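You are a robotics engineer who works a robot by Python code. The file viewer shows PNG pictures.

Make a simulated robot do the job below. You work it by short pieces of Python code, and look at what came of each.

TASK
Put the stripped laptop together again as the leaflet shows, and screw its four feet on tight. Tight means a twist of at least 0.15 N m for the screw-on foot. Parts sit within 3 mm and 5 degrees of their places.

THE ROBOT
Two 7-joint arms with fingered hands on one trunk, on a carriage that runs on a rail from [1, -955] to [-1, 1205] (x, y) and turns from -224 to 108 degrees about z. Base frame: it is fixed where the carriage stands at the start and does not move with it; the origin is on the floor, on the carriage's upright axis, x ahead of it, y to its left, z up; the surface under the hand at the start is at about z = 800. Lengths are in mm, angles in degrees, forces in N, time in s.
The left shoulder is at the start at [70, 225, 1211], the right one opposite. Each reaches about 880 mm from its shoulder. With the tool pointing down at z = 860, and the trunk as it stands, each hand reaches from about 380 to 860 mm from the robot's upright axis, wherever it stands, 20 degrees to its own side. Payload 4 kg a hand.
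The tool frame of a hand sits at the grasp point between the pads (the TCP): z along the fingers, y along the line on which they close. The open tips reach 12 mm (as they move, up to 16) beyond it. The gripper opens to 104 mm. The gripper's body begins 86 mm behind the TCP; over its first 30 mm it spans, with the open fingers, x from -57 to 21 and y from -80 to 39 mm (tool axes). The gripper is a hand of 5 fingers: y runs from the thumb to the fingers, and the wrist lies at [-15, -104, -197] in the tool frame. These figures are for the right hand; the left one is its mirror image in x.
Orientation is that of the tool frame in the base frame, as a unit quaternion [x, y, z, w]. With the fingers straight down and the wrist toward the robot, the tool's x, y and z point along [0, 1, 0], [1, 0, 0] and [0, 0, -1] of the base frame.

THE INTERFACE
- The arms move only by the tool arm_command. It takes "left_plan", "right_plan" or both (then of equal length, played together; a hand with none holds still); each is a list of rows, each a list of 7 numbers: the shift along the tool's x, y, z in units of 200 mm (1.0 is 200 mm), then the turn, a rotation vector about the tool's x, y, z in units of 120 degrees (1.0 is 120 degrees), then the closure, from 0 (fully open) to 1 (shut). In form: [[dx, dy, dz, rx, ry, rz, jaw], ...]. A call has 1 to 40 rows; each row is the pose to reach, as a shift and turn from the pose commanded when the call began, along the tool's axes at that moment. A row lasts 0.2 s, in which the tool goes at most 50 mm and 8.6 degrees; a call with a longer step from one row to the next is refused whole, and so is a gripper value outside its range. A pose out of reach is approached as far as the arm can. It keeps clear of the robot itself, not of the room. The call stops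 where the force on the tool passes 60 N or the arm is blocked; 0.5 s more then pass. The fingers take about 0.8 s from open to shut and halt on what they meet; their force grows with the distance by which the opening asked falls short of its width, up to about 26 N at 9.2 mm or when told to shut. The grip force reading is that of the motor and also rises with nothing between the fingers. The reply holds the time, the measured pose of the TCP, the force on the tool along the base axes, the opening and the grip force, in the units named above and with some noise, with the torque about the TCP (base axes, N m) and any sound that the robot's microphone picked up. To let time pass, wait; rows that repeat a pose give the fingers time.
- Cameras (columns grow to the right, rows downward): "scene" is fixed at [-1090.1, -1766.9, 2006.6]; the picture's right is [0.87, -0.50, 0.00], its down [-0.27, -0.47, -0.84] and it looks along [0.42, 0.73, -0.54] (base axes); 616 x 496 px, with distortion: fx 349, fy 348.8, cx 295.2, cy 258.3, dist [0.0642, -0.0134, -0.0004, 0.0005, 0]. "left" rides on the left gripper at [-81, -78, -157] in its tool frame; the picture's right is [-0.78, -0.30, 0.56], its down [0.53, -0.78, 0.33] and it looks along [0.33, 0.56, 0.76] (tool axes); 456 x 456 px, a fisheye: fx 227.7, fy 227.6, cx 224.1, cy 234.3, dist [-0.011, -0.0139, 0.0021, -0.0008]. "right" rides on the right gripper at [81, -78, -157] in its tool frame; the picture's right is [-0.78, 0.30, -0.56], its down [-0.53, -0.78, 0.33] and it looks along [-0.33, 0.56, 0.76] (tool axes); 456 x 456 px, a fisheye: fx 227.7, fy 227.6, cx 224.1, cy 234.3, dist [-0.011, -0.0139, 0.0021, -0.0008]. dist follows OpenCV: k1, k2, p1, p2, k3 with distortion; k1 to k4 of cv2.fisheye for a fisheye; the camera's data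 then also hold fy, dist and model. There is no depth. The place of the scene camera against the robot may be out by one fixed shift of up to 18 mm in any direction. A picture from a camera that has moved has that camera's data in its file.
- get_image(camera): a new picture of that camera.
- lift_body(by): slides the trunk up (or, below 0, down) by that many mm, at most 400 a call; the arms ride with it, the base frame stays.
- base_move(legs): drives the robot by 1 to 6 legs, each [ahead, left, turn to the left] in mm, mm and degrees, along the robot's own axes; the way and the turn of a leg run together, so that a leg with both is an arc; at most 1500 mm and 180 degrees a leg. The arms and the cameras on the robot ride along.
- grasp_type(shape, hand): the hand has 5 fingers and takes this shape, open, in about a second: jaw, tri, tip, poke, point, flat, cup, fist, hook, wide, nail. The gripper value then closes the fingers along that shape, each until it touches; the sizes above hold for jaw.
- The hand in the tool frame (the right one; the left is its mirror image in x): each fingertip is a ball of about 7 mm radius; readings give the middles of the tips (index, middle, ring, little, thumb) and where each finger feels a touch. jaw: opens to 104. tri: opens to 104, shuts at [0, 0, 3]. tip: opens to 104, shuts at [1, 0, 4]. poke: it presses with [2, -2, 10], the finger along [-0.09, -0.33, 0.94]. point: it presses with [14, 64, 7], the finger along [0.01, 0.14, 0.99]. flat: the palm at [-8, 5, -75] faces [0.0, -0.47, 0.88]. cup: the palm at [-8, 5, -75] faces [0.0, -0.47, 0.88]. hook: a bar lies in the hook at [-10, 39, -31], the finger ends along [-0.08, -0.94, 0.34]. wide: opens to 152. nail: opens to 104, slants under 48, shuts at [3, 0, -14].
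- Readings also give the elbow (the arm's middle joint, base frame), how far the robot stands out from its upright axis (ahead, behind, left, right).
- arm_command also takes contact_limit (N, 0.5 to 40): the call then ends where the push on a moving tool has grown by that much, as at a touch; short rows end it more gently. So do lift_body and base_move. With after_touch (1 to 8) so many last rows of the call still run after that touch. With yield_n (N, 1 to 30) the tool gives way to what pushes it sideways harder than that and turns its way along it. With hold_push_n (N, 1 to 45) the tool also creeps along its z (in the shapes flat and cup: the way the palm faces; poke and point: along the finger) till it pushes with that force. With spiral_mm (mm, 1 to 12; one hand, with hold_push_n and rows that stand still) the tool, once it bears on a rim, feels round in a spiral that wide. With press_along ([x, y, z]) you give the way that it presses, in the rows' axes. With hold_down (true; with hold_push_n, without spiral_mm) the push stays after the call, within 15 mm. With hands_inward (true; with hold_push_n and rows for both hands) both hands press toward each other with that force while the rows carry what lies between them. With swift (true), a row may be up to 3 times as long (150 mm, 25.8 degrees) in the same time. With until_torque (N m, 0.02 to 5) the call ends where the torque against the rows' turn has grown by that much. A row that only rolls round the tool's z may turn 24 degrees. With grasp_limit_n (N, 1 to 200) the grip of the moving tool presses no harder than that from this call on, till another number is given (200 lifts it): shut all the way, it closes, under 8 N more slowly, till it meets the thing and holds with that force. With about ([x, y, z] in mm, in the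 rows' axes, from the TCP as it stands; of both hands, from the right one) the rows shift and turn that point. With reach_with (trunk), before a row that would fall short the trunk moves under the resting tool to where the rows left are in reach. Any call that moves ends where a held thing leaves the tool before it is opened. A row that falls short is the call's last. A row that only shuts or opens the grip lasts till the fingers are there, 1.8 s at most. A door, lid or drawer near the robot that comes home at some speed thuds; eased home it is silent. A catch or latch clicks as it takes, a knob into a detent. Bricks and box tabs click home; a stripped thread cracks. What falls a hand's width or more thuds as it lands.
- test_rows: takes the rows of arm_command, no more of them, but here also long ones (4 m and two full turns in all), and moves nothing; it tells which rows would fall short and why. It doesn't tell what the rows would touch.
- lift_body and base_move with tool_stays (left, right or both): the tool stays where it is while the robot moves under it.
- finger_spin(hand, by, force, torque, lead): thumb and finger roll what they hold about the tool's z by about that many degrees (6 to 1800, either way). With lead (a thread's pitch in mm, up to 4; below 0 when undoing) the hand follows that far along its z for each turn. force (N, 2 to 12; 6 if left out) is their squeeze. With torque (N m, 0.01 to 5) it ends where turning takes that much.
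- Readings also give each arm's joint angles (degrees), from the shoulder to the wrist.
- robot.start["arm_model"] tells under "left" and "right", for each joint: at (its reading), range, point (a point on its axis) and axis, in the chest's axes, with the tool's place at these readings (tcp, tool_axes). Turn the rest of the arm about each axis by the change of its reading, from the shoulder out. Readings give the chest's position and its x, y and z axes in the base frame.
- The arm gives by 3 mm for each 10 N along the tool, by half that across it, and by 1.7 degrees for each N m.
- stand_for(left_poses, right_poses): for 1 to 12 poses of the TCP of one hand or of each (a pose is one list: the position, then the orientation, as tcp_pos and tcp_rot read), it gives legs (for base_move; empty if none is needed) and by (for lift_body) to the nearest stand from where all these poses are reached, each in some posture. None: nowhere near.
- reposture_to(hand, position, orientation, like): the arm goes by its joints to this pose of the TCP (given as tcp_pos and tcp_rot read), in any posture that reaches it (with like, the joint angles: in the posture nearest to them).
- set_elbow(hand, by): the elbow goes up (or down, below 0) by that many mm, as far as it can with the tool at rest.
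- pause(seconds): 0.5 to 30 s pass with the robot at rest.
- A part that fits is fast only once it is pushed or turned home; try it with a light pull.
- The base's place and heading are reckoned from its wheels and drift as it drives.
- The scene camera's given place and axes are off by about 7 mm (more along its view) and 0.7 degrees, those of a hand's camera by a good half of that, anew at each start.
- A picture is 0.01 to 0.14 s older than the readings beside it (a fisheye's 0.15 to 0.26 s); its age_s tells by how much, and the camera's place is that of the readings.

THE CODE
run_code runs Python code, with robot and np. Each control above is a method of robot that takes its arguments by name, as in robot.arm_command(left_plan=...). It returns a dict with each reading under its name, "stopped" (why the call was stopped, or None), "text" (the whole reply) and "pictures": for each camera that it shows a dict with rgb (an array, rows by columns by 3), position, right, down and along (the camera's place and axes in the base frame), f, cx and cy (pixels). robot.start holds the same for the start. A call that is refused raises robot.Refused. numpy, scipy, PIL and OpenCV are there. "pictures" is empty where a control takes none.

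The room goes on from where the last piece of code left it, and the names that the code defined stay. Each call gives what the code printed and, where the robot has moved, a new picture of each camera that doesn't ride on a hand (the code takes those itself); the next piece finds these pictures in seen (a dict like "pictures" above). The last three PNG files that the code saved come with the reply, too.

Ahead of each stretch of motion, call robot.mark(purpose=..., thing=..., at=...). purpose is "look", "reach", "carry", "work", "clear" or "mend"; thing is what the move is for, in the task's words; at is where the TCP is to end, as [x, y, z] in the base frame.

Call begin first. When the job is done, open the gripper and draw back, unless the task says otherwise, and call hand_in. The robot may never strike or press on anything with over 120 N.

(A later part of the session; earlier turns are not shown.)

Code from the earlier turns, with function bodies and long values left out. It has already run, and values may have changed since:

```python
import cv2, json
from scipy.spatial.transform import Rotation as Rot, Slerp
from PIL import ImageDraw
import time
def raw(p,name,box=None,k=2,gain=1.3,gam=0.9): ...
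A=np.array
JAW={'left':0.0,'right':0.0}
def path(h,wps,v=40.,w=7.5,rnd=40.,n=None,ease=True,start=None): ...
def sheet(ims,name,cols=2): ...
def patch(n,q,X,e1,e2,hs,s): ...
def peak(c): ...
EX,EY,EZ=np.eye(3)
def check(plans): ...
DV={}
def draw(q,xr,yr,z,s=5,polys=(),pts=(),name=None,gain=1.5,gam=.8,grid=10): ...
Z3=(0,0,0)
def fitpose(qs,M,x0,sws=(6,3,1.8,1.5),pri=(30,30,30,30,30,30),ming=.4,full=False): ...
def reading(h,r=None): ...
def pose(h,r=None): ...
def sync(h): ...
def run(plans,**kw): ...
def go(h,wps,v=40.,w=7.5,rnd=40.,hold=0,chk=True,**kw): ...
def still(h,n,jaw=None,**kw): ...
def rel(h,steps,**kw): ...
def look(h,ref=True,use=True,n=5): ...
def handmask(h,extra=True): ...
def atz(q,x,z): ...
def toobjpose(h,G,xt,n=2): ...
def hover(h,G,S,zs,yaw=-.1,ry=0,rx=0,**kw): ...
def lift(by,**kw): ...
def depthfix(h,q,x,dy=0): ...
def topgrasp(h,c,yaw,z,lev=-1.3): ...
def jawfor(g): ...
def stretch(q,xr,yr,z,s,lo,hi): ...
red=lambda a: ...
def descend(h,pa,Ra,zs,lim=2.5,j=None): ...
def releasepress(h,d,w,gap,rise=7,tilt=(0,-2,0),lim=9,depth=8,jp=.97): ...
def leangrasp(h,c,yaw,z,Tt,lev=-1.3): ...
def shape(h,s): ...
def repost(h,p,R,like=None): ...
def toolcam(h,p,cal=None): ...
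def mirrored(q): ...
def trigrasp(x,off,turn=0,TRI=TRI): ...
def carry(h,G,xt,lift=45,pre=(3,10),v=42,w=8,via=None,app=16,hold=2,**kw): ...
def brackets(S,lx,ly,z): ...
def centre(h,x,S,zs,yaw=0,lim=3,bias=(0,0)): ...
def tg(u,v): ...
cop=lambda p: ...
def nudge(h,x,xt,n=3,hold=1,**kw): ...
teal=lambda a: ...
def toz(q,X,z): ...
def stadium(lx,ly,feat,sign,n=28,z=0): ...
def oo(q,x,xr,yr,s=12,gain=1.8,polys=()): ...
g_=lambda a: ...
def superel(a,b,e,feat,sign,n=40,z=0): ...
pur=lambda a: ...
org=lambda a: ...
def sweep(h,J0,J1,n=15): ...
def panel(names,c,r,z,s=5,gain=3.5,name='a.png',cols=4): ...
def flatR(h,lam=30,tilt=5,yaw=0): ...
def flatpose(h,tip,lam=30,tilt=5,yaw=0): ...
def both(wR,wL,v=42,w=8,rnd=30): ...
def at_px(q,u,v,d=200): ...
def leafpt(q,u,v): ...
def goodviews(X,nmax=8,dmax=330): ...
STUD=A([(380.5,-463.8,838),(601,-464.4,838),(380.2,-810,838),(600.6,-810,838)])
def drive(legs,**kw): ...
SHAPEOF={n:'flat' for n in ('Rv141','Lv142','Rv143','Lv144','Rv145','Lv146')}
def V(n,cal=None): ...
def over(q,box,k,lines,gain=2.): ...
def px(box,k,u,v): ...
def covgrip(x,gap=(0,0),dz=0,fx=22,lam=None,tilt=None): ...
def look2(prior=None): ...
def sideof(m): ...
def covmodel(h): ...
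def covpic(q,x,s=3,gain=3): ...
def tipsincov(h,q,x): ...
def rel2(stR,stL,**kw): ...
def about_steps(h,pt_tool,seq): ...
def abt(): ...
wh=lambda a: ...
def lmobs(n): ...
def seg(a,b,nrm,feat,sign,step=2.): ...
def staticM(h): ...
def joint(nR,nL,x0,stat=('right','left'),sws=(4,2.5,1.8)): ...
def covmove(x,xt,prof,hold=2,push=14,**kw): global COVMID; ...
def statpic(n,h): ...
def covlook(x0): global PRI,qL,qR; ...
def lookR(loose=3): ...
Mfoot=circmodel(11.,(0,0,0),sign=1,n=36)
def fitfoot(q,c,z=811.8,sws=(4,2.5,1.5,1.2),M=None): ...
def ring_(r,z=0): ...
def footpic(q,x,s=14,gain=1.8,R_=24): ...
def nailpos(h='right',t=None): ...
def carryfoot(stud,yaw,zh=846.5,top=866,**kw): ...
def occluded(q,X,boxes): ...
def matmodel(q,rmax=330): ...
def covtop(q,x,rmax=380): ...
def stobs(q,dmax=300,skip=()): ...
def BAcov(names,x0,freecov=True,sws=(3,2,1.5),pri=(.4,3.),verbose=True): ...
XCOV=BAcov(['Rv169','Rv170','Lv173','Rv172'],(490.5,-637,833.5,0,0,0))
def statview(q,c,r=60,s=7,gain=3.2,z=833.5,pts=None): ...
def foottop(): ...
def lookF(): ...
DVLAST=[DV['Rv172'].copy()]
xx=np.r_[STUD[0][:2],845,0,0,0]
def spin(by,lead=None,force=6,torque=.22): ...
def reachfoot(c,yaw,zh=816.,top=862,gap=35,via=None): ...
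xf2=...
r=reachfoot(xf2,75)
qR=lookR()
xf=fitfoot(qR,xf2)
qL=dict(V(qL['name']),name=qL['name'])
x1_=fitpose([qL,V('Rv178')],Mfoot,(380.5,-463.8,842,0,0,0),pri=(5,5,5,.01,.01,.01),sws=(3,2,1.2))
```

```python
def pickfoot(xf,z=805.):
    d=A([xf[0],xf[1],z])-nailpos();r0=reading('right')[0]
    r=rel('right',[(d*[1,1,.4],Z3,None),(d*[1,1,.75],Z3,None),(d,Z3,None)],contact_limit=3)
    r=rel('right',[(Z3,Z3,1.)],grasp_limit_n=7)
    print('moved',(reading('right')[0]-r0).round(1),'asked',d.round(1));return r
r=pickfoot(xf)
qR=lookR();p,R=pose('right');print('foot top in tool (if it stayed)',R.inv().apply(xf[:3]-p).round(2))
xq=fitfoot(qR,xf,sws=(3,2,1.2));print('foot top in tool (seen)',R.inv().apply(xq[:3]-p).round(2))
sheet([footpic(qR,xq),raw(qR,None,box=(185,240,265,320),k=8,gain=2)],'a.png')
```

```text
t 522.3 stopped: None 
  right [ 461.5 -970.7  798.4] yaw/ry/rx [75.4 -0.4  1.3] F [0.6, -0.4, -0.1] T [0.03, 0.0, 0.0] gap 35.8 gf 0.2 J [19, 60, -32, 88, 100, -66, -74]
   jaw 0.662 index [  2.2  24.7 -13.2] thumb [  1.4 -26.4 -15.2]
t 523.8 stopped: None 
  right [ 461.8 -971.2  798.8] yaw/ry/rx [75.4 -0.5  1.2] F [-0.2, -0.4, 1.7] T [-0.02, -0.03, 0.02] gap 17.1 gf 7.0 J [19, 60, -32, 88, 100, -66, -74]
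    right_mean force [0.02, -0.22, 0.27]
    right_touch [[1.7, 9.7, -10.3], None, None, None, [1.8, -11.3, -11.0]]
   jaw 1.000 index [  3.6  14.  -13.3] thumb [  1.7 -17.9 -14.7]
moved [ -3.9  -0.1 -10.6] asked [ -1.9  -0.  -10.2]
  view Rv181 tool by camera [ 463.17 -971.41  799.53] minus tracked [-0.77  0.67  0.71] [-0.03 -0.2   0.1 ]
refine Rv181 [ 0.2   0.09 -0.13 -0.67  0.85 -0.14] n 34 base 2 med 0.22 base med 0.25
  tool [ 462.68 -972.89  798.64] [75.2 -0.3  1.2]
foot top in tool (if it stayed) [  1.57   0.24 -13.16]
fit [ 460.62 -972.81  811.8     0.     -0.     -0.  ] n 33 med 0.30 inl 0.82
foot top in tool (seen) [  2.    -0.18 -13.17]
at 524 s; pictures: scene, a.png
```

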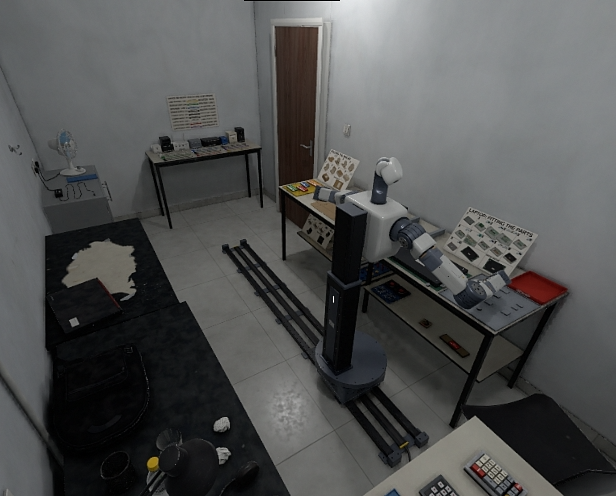

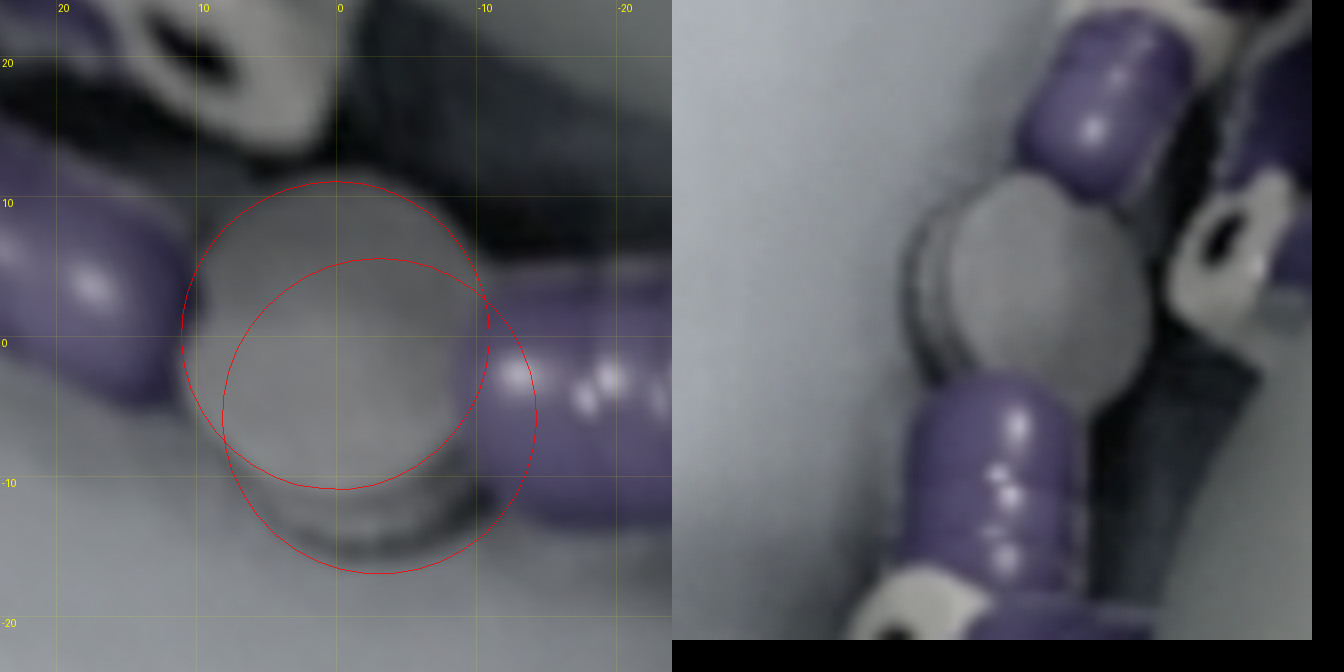

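```python
FT=A([1.9,-0.6,-12.5])
def carryfoot(stud,yaw,zb=843.5,top=866,**kw):
    RT=topgrasp('right',stud[:2],yaw,0)[1];pT=A([stud[0],stud[1],zb+8.8])-RT.apply(FT);p,R=pose('right')
    robot.mark(purpose='carry',thing='foot',at=[float(v) for v in pT+[0,0,836-zb]])
    u=pT-p;u[2]=0;L=np.linalg.norm(u);u/=L;sl=Slerp([0,1],Rot.concatenate([R,RT]));j=JAW['right']
    pl=[(p+[0,0,d],R,j) for d in (3,10)]
    a=p+u*min(15,L*.1);a[2]=top-6.2;b=pT-u*min(22,L*.3);b[2]=top-6.2
    pl+=path('right',[(a,sl(.05)),(b,sl(.97)),(pT+[0,0,8],RT),(pT,RT)],v=40,w=8,rnd=25,start=pl[-1]);pl+=[pl[-1]]*3
    check({'right':pl});return run({'right':pl},**kw)
r=carryfoot(STUD[1],60)
DVLAST[0]=np.zeros(6);qR=lookF();print('foot top (grip model)',foottop().round(2))
xx=np.r_[foottop(),0,0,0]
sheet([footpic(qR,xx,gain=3),statview(qR,STUD[1],r=48,s=7)],'a.png');raw(qR,'b.png',k=2,gain=2)
```

```text
t 528.2 stopped: None 
  right [ 604.3 -465.1  840.5] yaw/ry/rx [60.1 -0.4  1.2] F [-0.3, 0.3, 0.1] T [0.01, 0.0, -0.01] gap 16.5 gf 7.1 J [54, -3, -60, 59, 51, -56, -12]
    right_mean force [-0.12, -0.06, -0.17]
    right_touch [[0.5, 11.3, -10.5], None, None, None, [0.7, -11.7, -11.6]]
   jaw 1.000 index [  3.6  14.  -13.3] thumb [  1.7 -17.9 -14.7]
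  view Rv182 tool by camera [ 601.74 -464.39  839.86] minus tracked [-1.35  0.2   0.04] [0.11 0.26 0.04]
{('Rv182', 'lm'): (6, 0.08), ('Rv182', 'cov'): (50, 0.79), ('Rv182', 'stat'): (41, 0.12)}
Rv182 [-0.27  0.12  0.04  3.54  2.12 -1.12]
  tool [ 603.89 -466.37  841.9 ] [60.3 -0.3  1.4]
foot top (grip model) [ 601.87 -466.26  854.4 ]
at 528 s; pictures: scene, a.png, b.png
```

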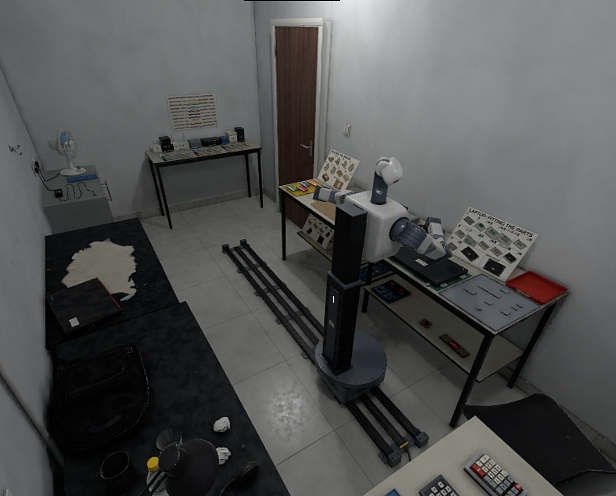

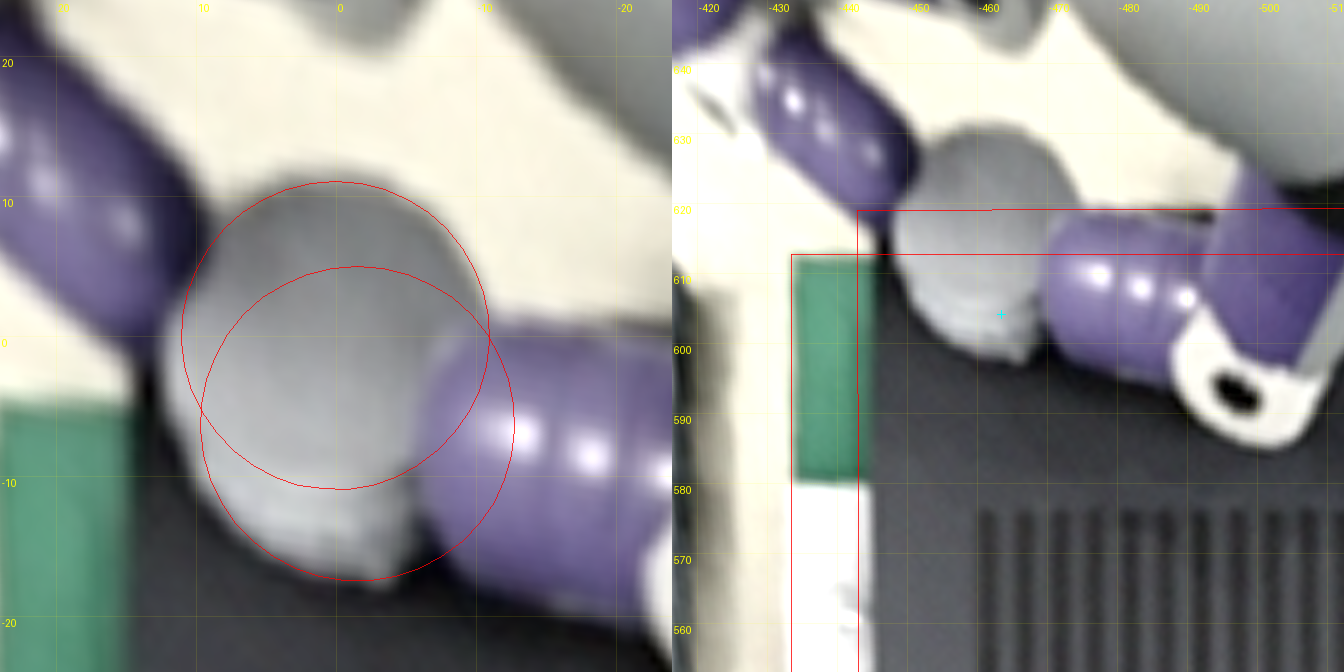

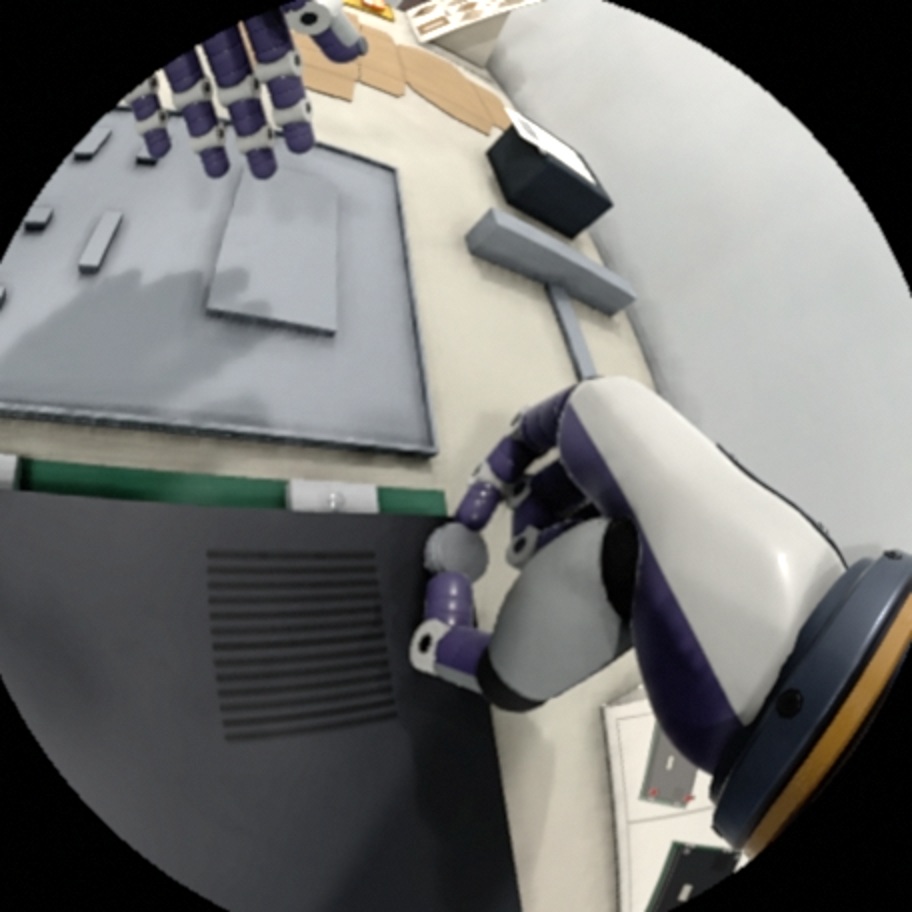

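```python
ims=[]
for n in ('Lv180','Lv166','Rv182'):
    q=V(n);im=draw(q,(505,640),(-530,-425),833.5,s=5.6,gain=3.2,pts=[STUD[1],(*STUD[1][:2],833.5)]);ImageDraw.Draw(im).text((40,20),n+str(q['position'].round()),fill='red');ims.append(im)
sheet(ims,'a.png',cols=3)
```

```text
at 528 s; pictures: a.png
```

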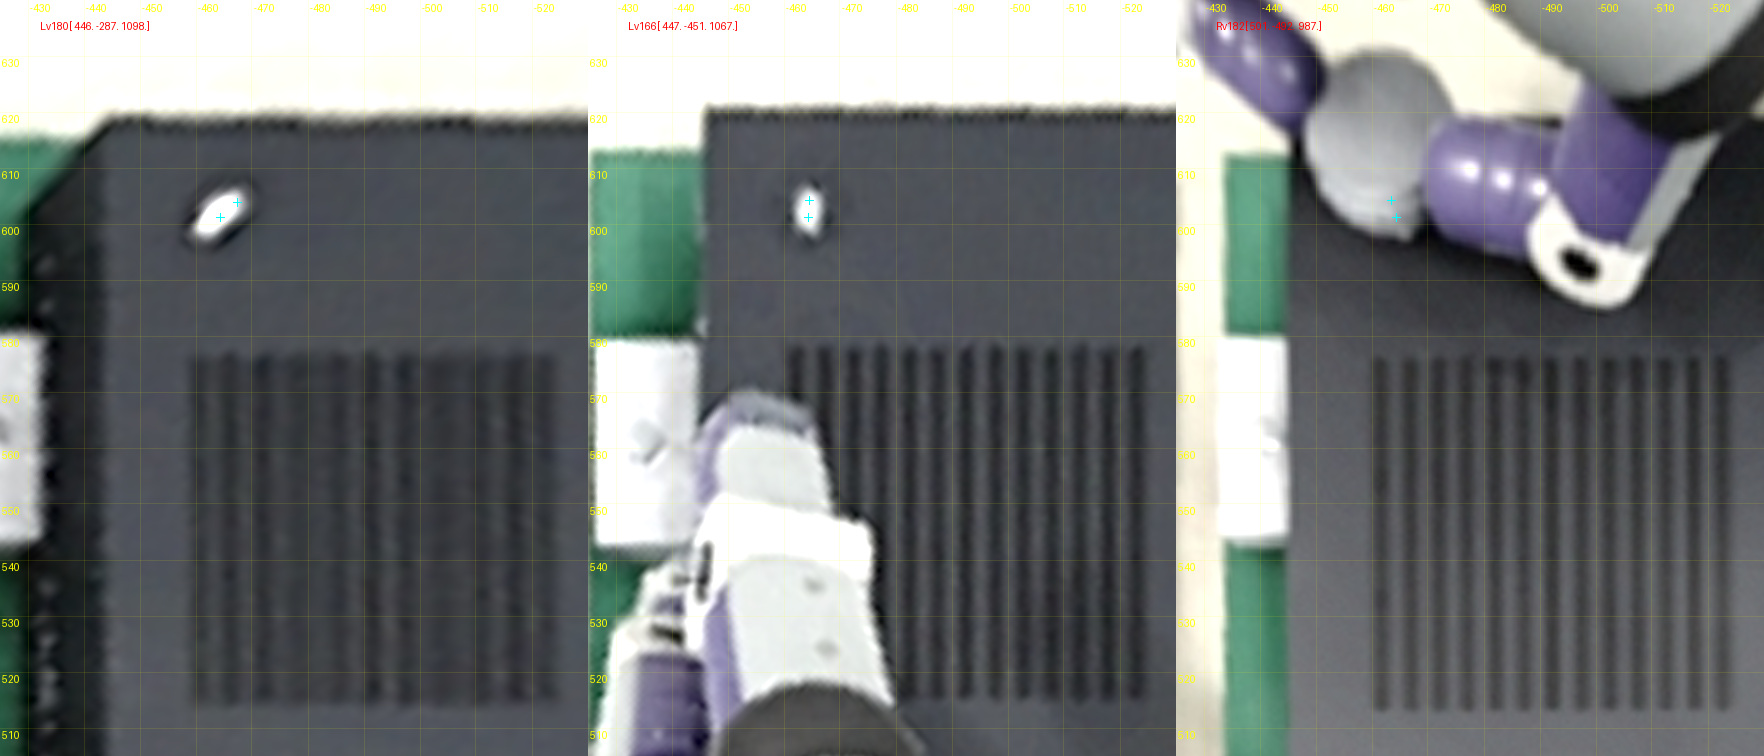

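```python
def lowerfoot(d,maxz=14):
    d=A([d[0],d[1],0.]);r0=reading('right')[0]
    r=rel('right',[(d+[0,0,-2],Z3,None)]+[(d+[0,0,-z],Z3,None) for z in np.arange(4,maxz,1.2)],contact_limit=2.5)
    print('moved',(reading('right')[0]-r0).round(1));return r
def trackref(q,qref,pts,z=833.5,hs=14,sw=5):
    """shift of the cover's own marks between two views"""
    out=[]
    for c in pts:
        X=A([c[0],c[1],z]);T=patch(qref['name'],qref,X,EX,EY,hs,4.);I=patch(q['name'],q,X,EX,EY,hs+sw,4.)
        pk=peak(cv2.matchTemplate(cv2.GaussianBlur(I,(0,0),2),cv2.GaussianBlur(T,(0,0),2),cv2.TM_CCOEFF_NORMED))
        if pk: out.append(((pk[0]-sw*4)/4,(pk[1]-sw*4)/4,pk[2]))
    return np.round(out,2)
qref=qR;FT=A([1.9,-0.0,-13.2]);print(foottop())
r=lowerfoot((-1.9,1.0),maxz=15)
qR=lookF();print('foot top (grip model)',foottop().round(2),'marks',trackref(qR,qref,[(572,-458),(572,-520)],sw=2))
xx=np.r_[foottop(),0,0,0]
sheet([footpic(qR,xx,gain=3),draw(qR,(555,640),(-510,-425),833.5,s=7.9,gain=3.2)],'a.png')
```

```text
[ 602.17 -465.75  855.11]
t 530.4 stopped: stopped in row 8 (right hand): the force on the tool changed by as much as was asked; the commanded pose now lies on the row's line, as far along as the tool got 
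  right [ 601.6 -464.4  831. ] yaw/ry/rx [60.1 -0.4  1.2] F [-0.2, -0.5, 0.8] T [0.02, 0.05, -0.01] gap 16.2 gf 6.7 J [57, -2, -68, 59, 56, -52, -9]
    right_touch [[1.2, 9.0, -10.8], None, None, None, [-0.2, -11.8, -9.6]]
   jaw 1.000 index [  3.6  14.  -13.3] thumb [  1.7 -17.9 -14.7]
moved [-2.7  0.7 -9.5]
  view Rv183 tool by camera [ 601.56 -464.95  832.29] minus tracked [-0.02 -0.28  0.65] [ 0.02 -0.04 -0.01]
{('Rv183', 'lm'): (4, 0.12), ('Rv183', 'cov'): (53, 0.77), ('Rv183', 'stat'): (40, 0.15)}
Rv183 [-0.24  0.2  -0.01  1.    0.59 -0.22]
  tool [ 601.82 -464.89  832.62] [60.3 -0.4  1.4]
foot top (grip model) [ 600.09 -464.27  845.82] marks [[-0.94  0.02  0.98]]
at 530 s; pictures: scene, a.png
```

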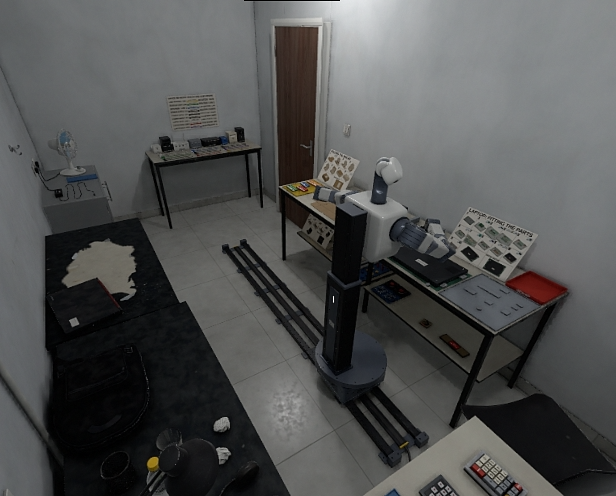

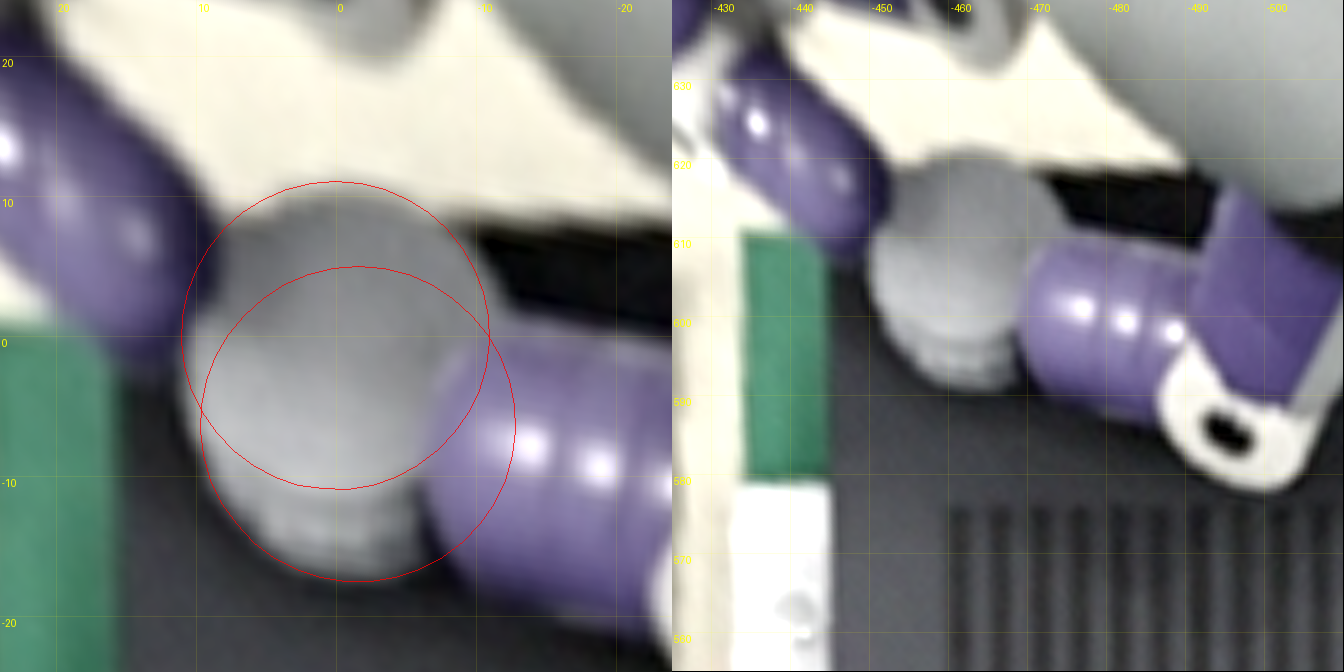

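```python
z0=reading('right')[0][2]
r=still('right',4,hold_push_n=3)
print('sank',z0-reading('right')[0][2])
qR=lookF();print('foot top (grip model)',foottop().round(2),'marks',trackref(qR,qref,[(572,-458)],sw=2))
def lookL():
    q=look('left',ref=False,use=False);SHAPEOF[q['name']]='flat';DV[q['name']]=DV['Lv173'].copy();return dict(V(q['name']),name=q['name'])
qL=lookL()
xx=np.r_[599.3,-464,845,0,0,0]
sheet([footpic(qR,xx,gain=3),footpic(qL,np.r_[600.3,-462.5,845,0,0,0],gain=3)],'a.png')
```

```text
t 531.4 stopped: None 
  right [ 601.7 -464.3  830.8] yaw/ry/rx [60.1 -0.5  1.3] F [-1.8, -3.9, 3.2] T [0.0, -0.02, 0.03] gap 16.5 gf 7.0 J [57, -2, -68, 58, 56, -52, -9]
    right_mean force [-0.65, -3.48, 2.09]
    right_touch [[0.8, 10.0, -10.6], None, None, None, [-0.2, -11.8, -9.6]]
   jaw 1.000 index [  3.6  14.  -13.3] thumb [  1.7 -17.9 -14.7]
sank 0.20000000000004547
  view Rv184 tool by camera [ 601.63 -464.89  832.13] minus tracked [-0.03 -0.29  0.66] [-0.03 -0.06 -0.01]
{('Rv184', 'lm'): (4, 0.09), ('Rv184', 'cov'): (53, 0.7), ('Rv184', 'stat'): (40, 0.15)}
Rv184 [-0.34  0.23 -0.05  1.22  1.   -0.7 ]
  tool [ 601.73 -465.06  832.79] [60.3 -0.4  1.5]
foot top (grip model) [ 599.99 -464.48  846.  ] marks [[-0.95 -0.13  0.98]]
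  view Lv185 tool by camera [ 469.62 -365.9   923.38] minus tracked [-0.38 -0.9   3.38] [-0.06  0.07  0.2 ]
at 531 s; pictures: scene, a.png
```

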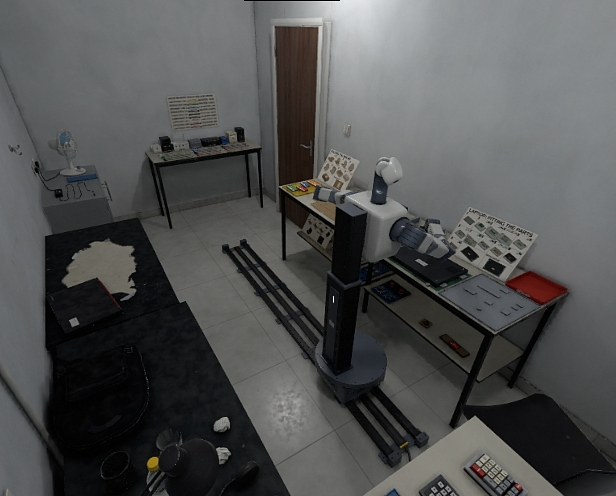

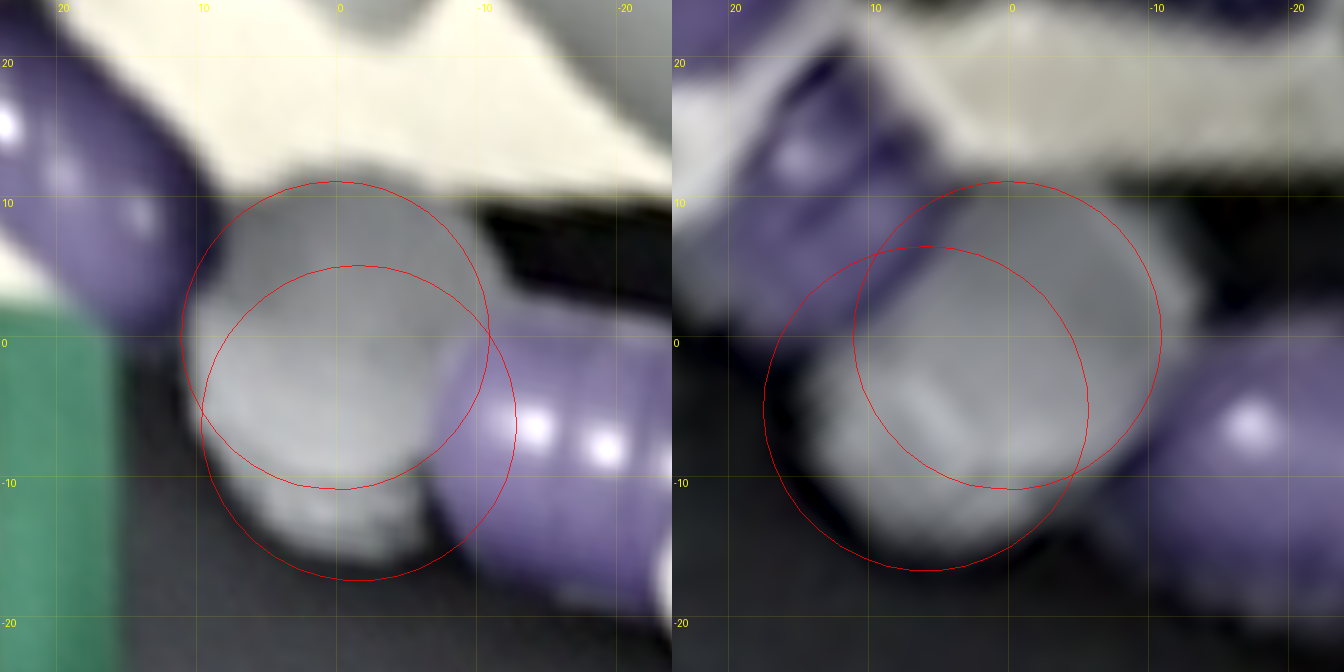

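```python
z0=reading('right')[0]
d=A([-.2,-.9,0])
r=rel('right',[(d*k,Z3,None) for k in (.6,1,1,1,1)],hold_push_n=3)
print('moved',(reading('right')[0]-z0).round(1))
qR=lookF();print('foot top (grip model)',foottop().round(2),'marks',trackref(qR,qref,[(572,-458)],sw=2))
qL=lookL();BAcov([qL['name']],XCOV,freecov=False);qL=dict(V(qL['name']),name=qL['name'])
print(trackref(qL,dict(V('Lv180'),name='Lv180'),[(515,-458),(572,-458)],sw=3))
sheet([footpic(qR,xx,gain=3),footpic(qL,np.r_[600.3,-462.5,845,0,0,0],gain=3)],'a.png')
```

```text
t 532.5 stopped: None 
  right [ 601.6 -464.4  830.8] yaw/ry/rx [60.1 -0.5  1.3] F [0.2, -1.0, 3.4] T [-0.04, 0.01, 0.0] gap 16.5 gf 6.9 J [57, -2, -68, 58, 56, -52, -9]
    right_mean force [0.17, -1.25, 2.68]
    right_touch [[0.7, 9.6, -10.4], None, None, None, [0.5, -11.6, -8.3]]
   jaw 1.000 index [  3.6  14.  -13.3] thumb [  1.7 -17.9 -14.7]
moved [-0.1 -0.1  0. ]
  view Rv186 tool by camera [ 601.58 -464.96  832.08] minus tracked [-0.01 -0.28  0.64] [-0.01 -0.06 -0.  ]
{('Rv186', 'lm'): (4, 0.06), ('Rv186', 'cov'): (53, 0.84), ('Rv186', 'stat'): (40, 0.14)}
Rv186 [-0.26  0.3  -0.01  1.22  0.64 -0.55]
  tool [ 601.58 -464.98  832.6 ] [60.3 -0.3  1.5]
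foot top (grip model) [ 599.85 -464.38  845.81] marks [[-0.85  0.01  0.98]]
  view Lv187 tool by camera [ 469.81 -365.46  923.3 ] minus tracked [-0.19 -0.46  3.3 ] [-0.08  0.08  0.2 ]
{('Lv187', 'lm'): (34, 0.15), ('Lv187', 'cov'): (137, 0.18), ('Lv187', 'stat'): (97, 0.07)}
Lv187 [ 0.49  0.25 -0.13 -0.32 -2.38  1.51]
[[-0.12 -0.02  0.97]
 [-0.79 -0.12  0.62]]
at 533 s; pictures: scene, a.png
```

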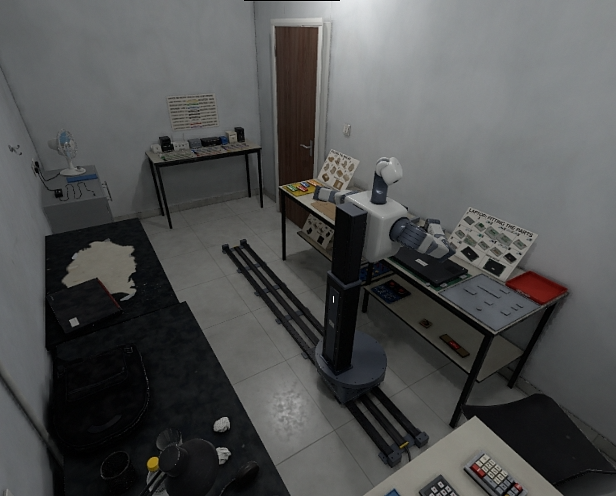

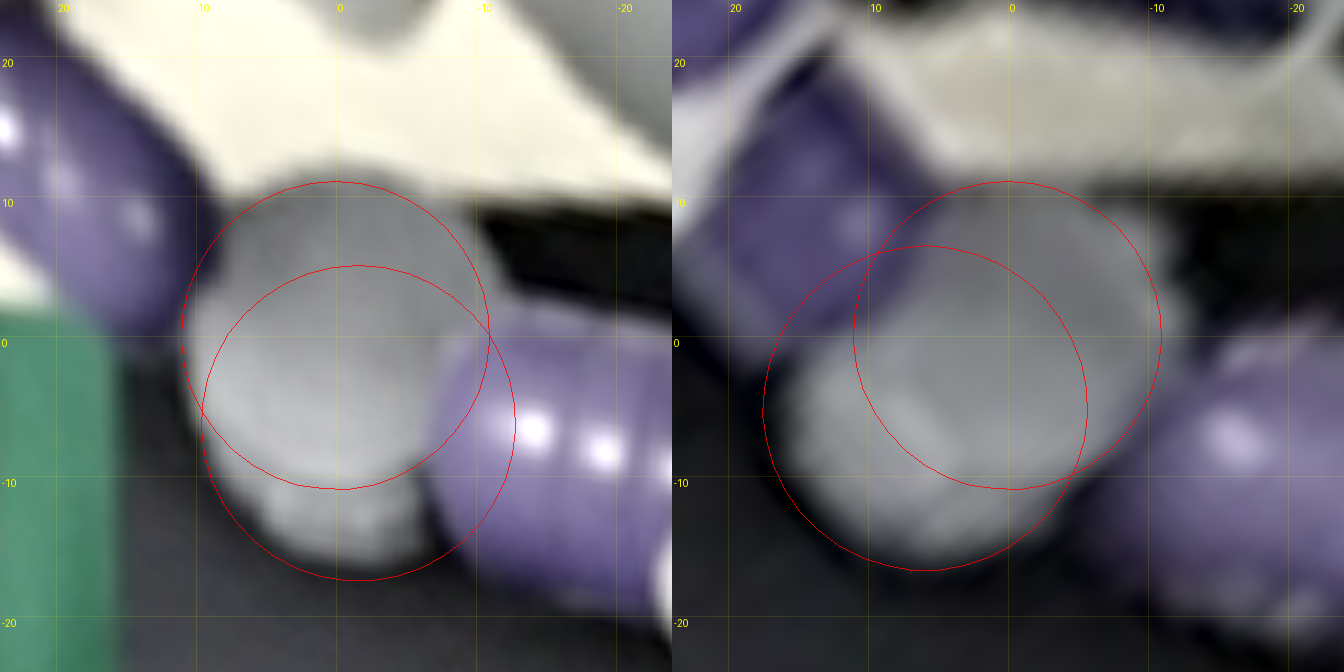

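```python
robot.mark(purpose='work',thing='foot',at=[float(v) for v in pose('right')[0]+[0,0,-3]])
r=spin(1400,lead=.9,force=8)
print(r['text'][-200:])
qR=lookF()
sheet([footpic(qR,xx,gain=3),raw(qR,None,box=(185,240,265,320),k=8,gain=2)],'a.png')
```

```text
t 591.9 stopped: None ['fingers rolled: 1044.0', 'strokes: 30']
  right [ 600.7 -463.8  827.8] yaw/ry/rx [60.1 -0.4  1.2] F [0.0, 0.2, -1.0] T [0.02, -0.02, 0.03] gap 24.2 gf 0.1 J [56, -2, -68, 58, 56, -52, -9]
[[3.2, 20.4, -12.9], [-9.3, -2.1, -51.1], [-25.4, -5.9, -60.4], [-36.2, -6.7, -64.5], [2.5, -20.9, -15.1]]
]
stands out: [664.0, 228.0, 2040.0, 563.0]
chest position: [1.4, -614.0, 1219.8]
chest axes: [[0.9999, -0.0115, 0.0], [0.0115, 0.9999, 0.0001], [0.0, -0.0001, 1.0]]
fingers rolled: 1044.0
strokes: 30
  view Rv188 tool by camera [ 600.03 -462.88  828.74] minus tracked [-0.33  0.46  0.47] [ 0.03  0.   -0.01]
{('Rv188', 'lm'): (2, 0.03), ('Rv188', 'cov'): (52, 0.6), ('Rv188', 'stat'): (40, 0.14)}
Rv188 [-0.34  0.26 -0.02  2.09  2.53 -0.23]
  tool [ 601.19 -464.46  828.96] [60.3 -0.2  1.5]
at 592 s; pictures: scene, a.png
```

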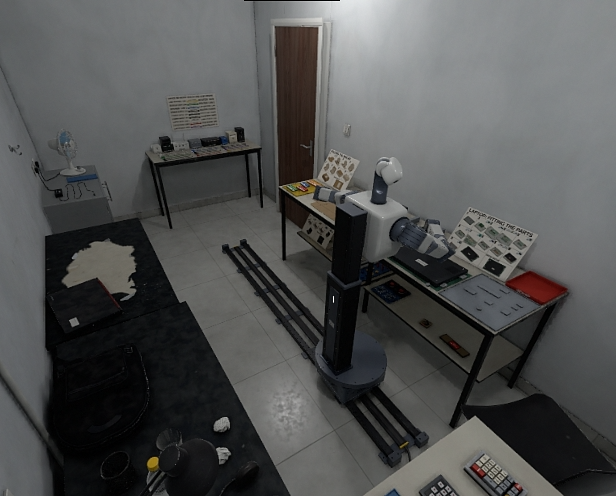

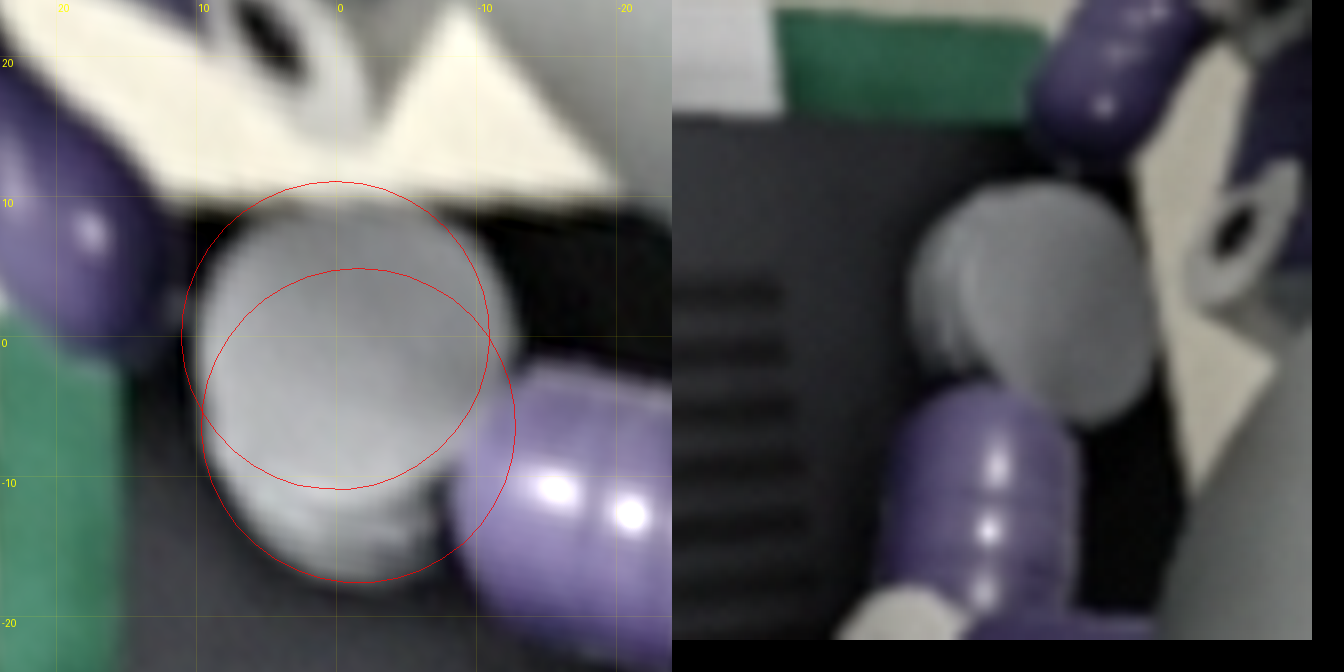

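```python
r=spin(700,lead=.2,force=8)
print(r['text'][-200:])
qR=lookF()
xx=np.r_[600,-464.5,842.3,0,0,0]
sheet([footpic(qR,xx,gain=3),raw(qR,None,box=(185,240,265,320),k=8,gain=2)],'a.png')
```

```text
t 630.5 stopped: the grip shut on nothing ['fingers rolled: 345.0', 'strokes: 11', 'stopped: the grip shut on nothing']
  right [ 599.5 -451.6  833.6] yaw/ry/rx [32.6 -0.6  1.8] F [-0.2, 1.5, 0.0] T [-0.01, 0.0, 0.01] gap 0.0 gf 8.6 J [63, -2, -84, 64, 38, -53, 43]
    right_mean force [-1.23, 1.46, 0.83]
[[4.7, 1.2, -15.6], [-7.5, -2.5, -59.7], [-26.2, -5.0, -66.0], [-37.3, -6.1, -70.7], [4.6, -8.9, -16.9]]
.0]
chest position: [0.3, -614.1, 1218.2]
chest axes: [[0.9999, -0.0116, 0.0001], [0.0116, 0.9999, -0.0002], [-0.0001, 0.0002, 1.0]]
fingers rolled: 345.0
strokes: 11
stopped: the grip shut on nothing
  view Rv189 tool by camera [ 598.51 -452.64  833.05] minus tracked [-0.49 -0.52 -0.28] [-0.06  0.02 -0.11]
{('Rv189', 'cov'): (38, 0.07), ('Rv189', 'stat'): (42, 0.02)}
Rv189 [-0.01 -0.01  0.08  0.01 -0.46  0.05]
  tool [ 598.81 -452.26  833.24] [32.5 -0.6  1.6]
at 631 s; pictures: scene, a.png
```

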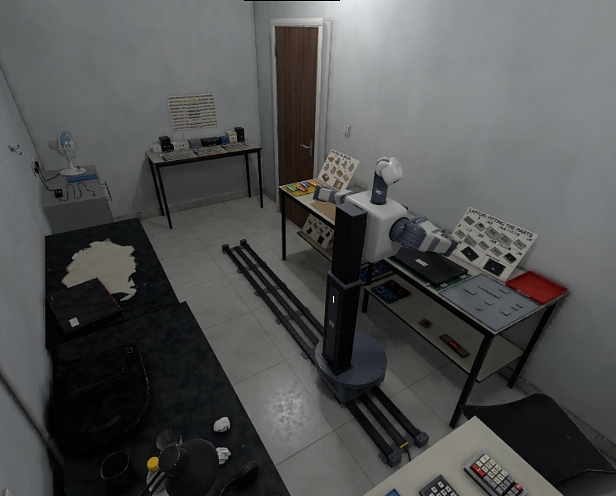

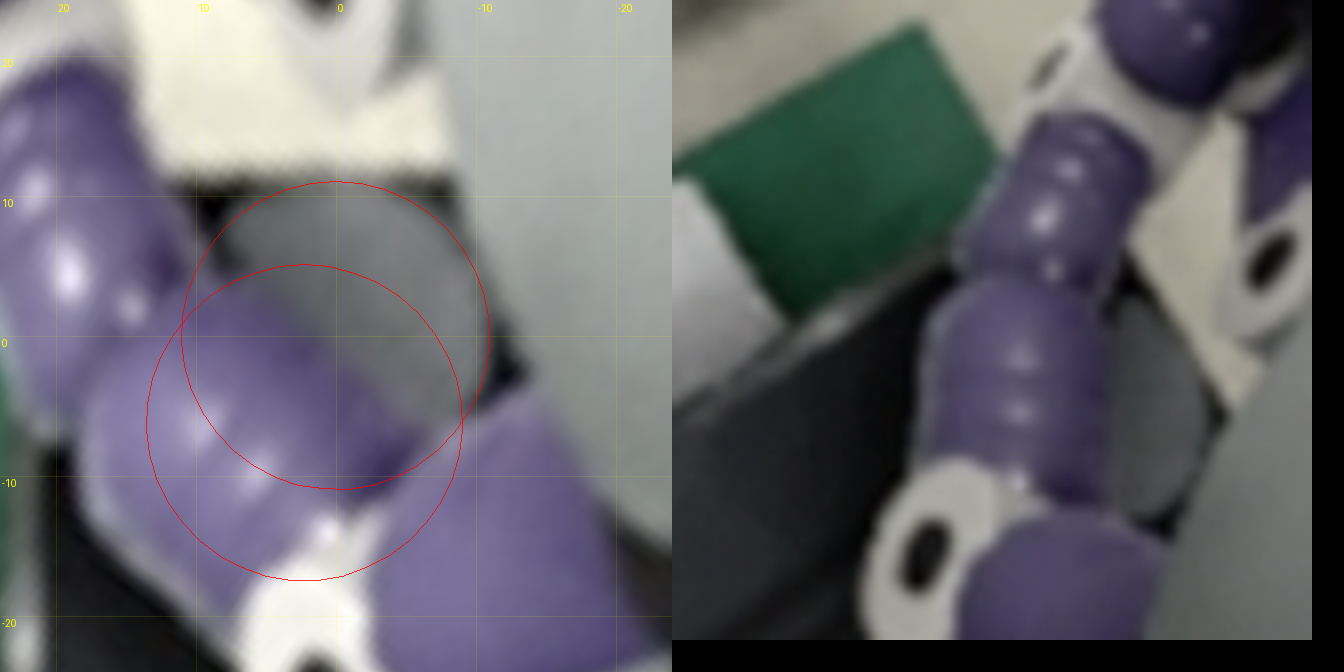

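```python
xq=fitpose([qR],[m for m in Mfoot if m[0][0]*.6-m[0][1]*.8>-1],(600,-464.5,842.3,0,0,0),pri=(3,3,.01,.01,.01,.01),sws=(2,1.2))
FC=A([2.0,-1.0,-6.2])
def onfoot(c,yaw,zn):
    R=topgrasp('right',c[:2],yaw,0,lev=-.8)[1];return A([c[0],c[1],zn])-R.apply(FC),R
p,R=pose('right');pT,RT=onfoot(xq,68,846);j=jawfor(34)
robot.mark(purpose='mend',thing='foot',at=[float(v) for v in pT+[0,0,-11]])
r=go('right',[(p+[0,0,7],R,.85),(pT,RT,j)],v=12,w=8,hold=2,grasp_limit_n=12)
qR=lookF();xq=fitfoot(qR,xq,z=842.3,sws=(3,2,1.2));p,R=pose('right');print('foot in tool',R.inv().apply(xq[:3]-p).round(2))
sheet([footpic(qR,xq,gain=3),raw(qR,None,box=(185,240,265,320),k=8,gain=2)],'a.png')
```

```text
fit [ 599.32 -463.54  842.3    -0.      0.     -0.  ] n 7 med 0.38 inl 0.57
t 632.4 stopped: None 
  right [ 601.8 -463.3  838.7] yaw/ry/rx [67.9 -0.4  0.9] F [-0.2, -1.3, -0.2] T [-0.02, -0.02, 0.04] gap 33.6 gf 0.1 J [66, -1, -82, 54, 76, -46, -18]
    right_mean force [0.15, -0.14, 0.4]
   jaw 0.671 index [  2.6  24.3 -13.7] thumb [  1.9 -25.6 -15.1]
  view Rv190 tool by camera [ 602.85 -462.76  838.59] minus tracked [ 1.27  0.52 -1.22] [ 0.1   0.1  -0.11]
{('Rv190', 'lm'): (4, 0.07), ('Rv190', 'cov'): (54, 0.37), ('Rv190', 'stat'): (40, 0.11)}
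Rv190 [-0.38  0.04  0.02  0.58  1.33 -1.27]
  tool [ 602.72 -463.33  839.58] [68.1 -0.2  1.1]
fit [ 600.28 -464.43  842.3     0.      0.      0.  ] n 36 med 0.29 inl 0.86
foot in tool [ 1.87 -1.88 -2.75]
at 632 s; pictures: scene, a.png
```

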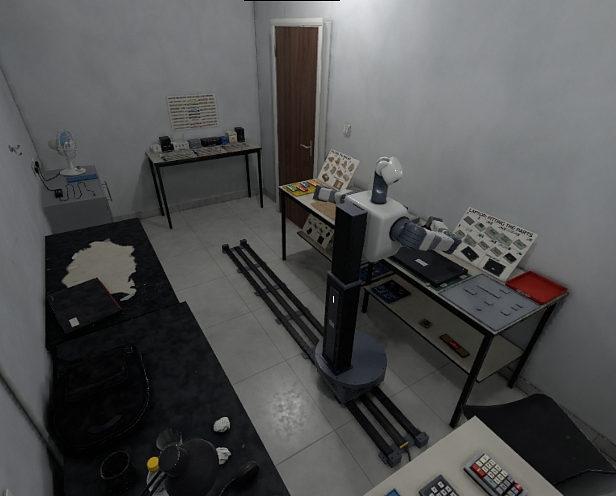

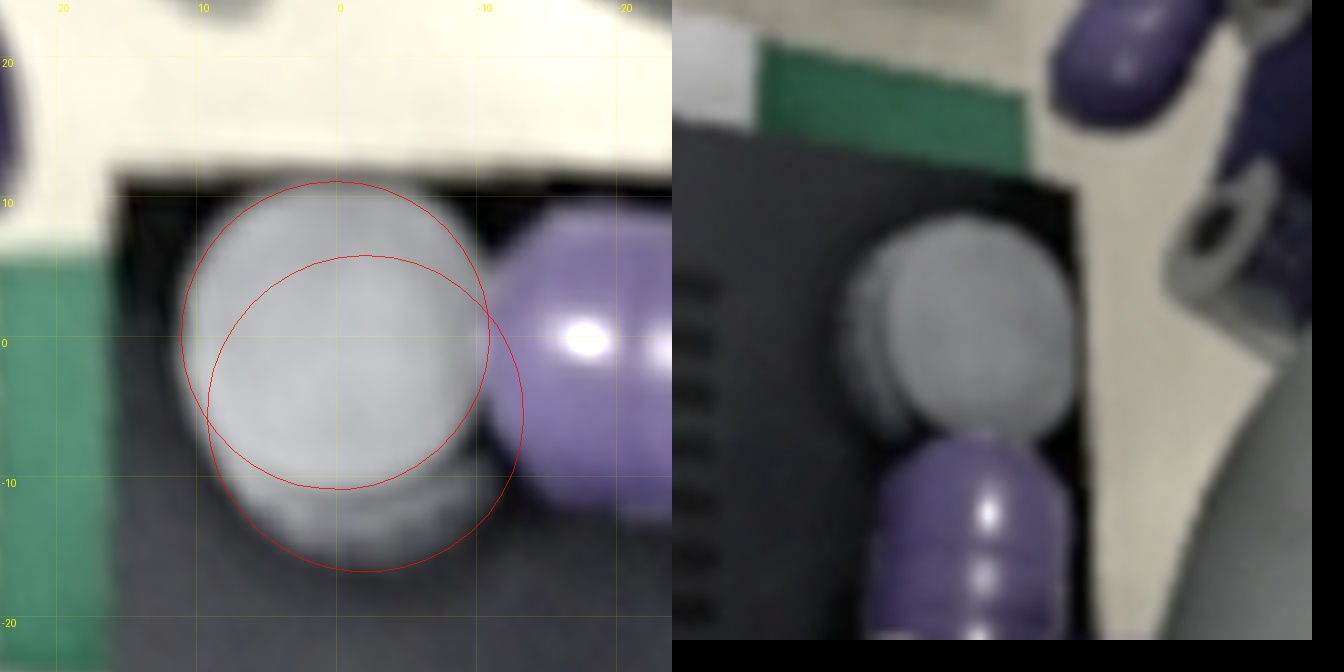

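```python
d=xq[:3]-(p+R.apply(FC));d[2]=0;j=jawfor(27)
r0=reading('right')[0]
r=rel('right',[(d*.6+[0,0,-2],Z3,j),(d*.6+[0,0,-5],Z3,j)]+[(d*.6+[0,0,-z],Z3,j) for z in np.arange(7,12.6,1.1)],contact_limit=2)
print('moved',(reading('right')[0]-r0).round(1))
r=rel('right',[((0,0,.4),Z3,1.)],grasp_limit_n=14)
qR=lookF();xq=fitfoot(qR,xq,z=842.3,sws=(2,1.2));p,R=pose('right');print('foot in tool',R.inv().apply(xq[:3]-p).round(2))
sheet([footpic(qR,xq,gain=3),raw(qR,None,box=(185,240,265,320),k=8,gain=2)],'a.png')
```

```text
t 634.3 stopped: None 
  right [ 600.4 -464.   826.2] yaw/ry/rx [67.7 -0.4  0.9] F [0.6, -0.5, 1.7] T [-0.04, 0.04, 0.01] gap 27.1 gf 0.1 J [64, -2, -82, 53, 76, -45, -20]
    right_touch [[6.2, 17.7, -6.4], None, None, None, [1.3, -22.5, -6.9]]
   jaw 0.736 index [  2.2  21.7 -13.7] thumb [  2.2 -20.6 -14.2]
moved [ -1.4  -0.7 -12.5]
t 635.0 stopped: None 
  right [ 602.  -462.9  826.2] yaw/ry/rx [67.7 -0.4  0.9] F [-0.1, 0.5, 0.8] T [0.01, 0.02, -0.01] gap 20.3 gf 12.6 J [64, -2, -82, 53, 76, -45, -20]
    right_touch [[2.7, 9.8, -12.3], None, None, None, [1.4, -13.7, -13.0]]
   jaw 1.000 index [  3.   15.9 -14.4] thumb [  2.3 -18.9 -15.1]
  view Rv191 tool by camera [ 601.2  -462.66  827.09] minus tracked [-1.4   1.14 -0.39] [-0.31 -0.08 -0.12]
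{('Rv191', 'lm'): (4, 0.1), ('Rv191', 'cov'): (50, 0.28), ('Rv191', 'stat'): (40, 0.11)}
Rv191 [-0.26  0.13 -0.13  1.18  3.23 -0.92]
  tool [ 601.9  -465.2   827.22] [68.1 -0.1  1.1]
fit [ 600.52 -464.89  842.3     0.     -0.     -0.  ] n 31 med 0.21 inl 0.68
foot in tool [  1.48   0.05 -15.07]
at 635 s; pictures: scene, a.png
```

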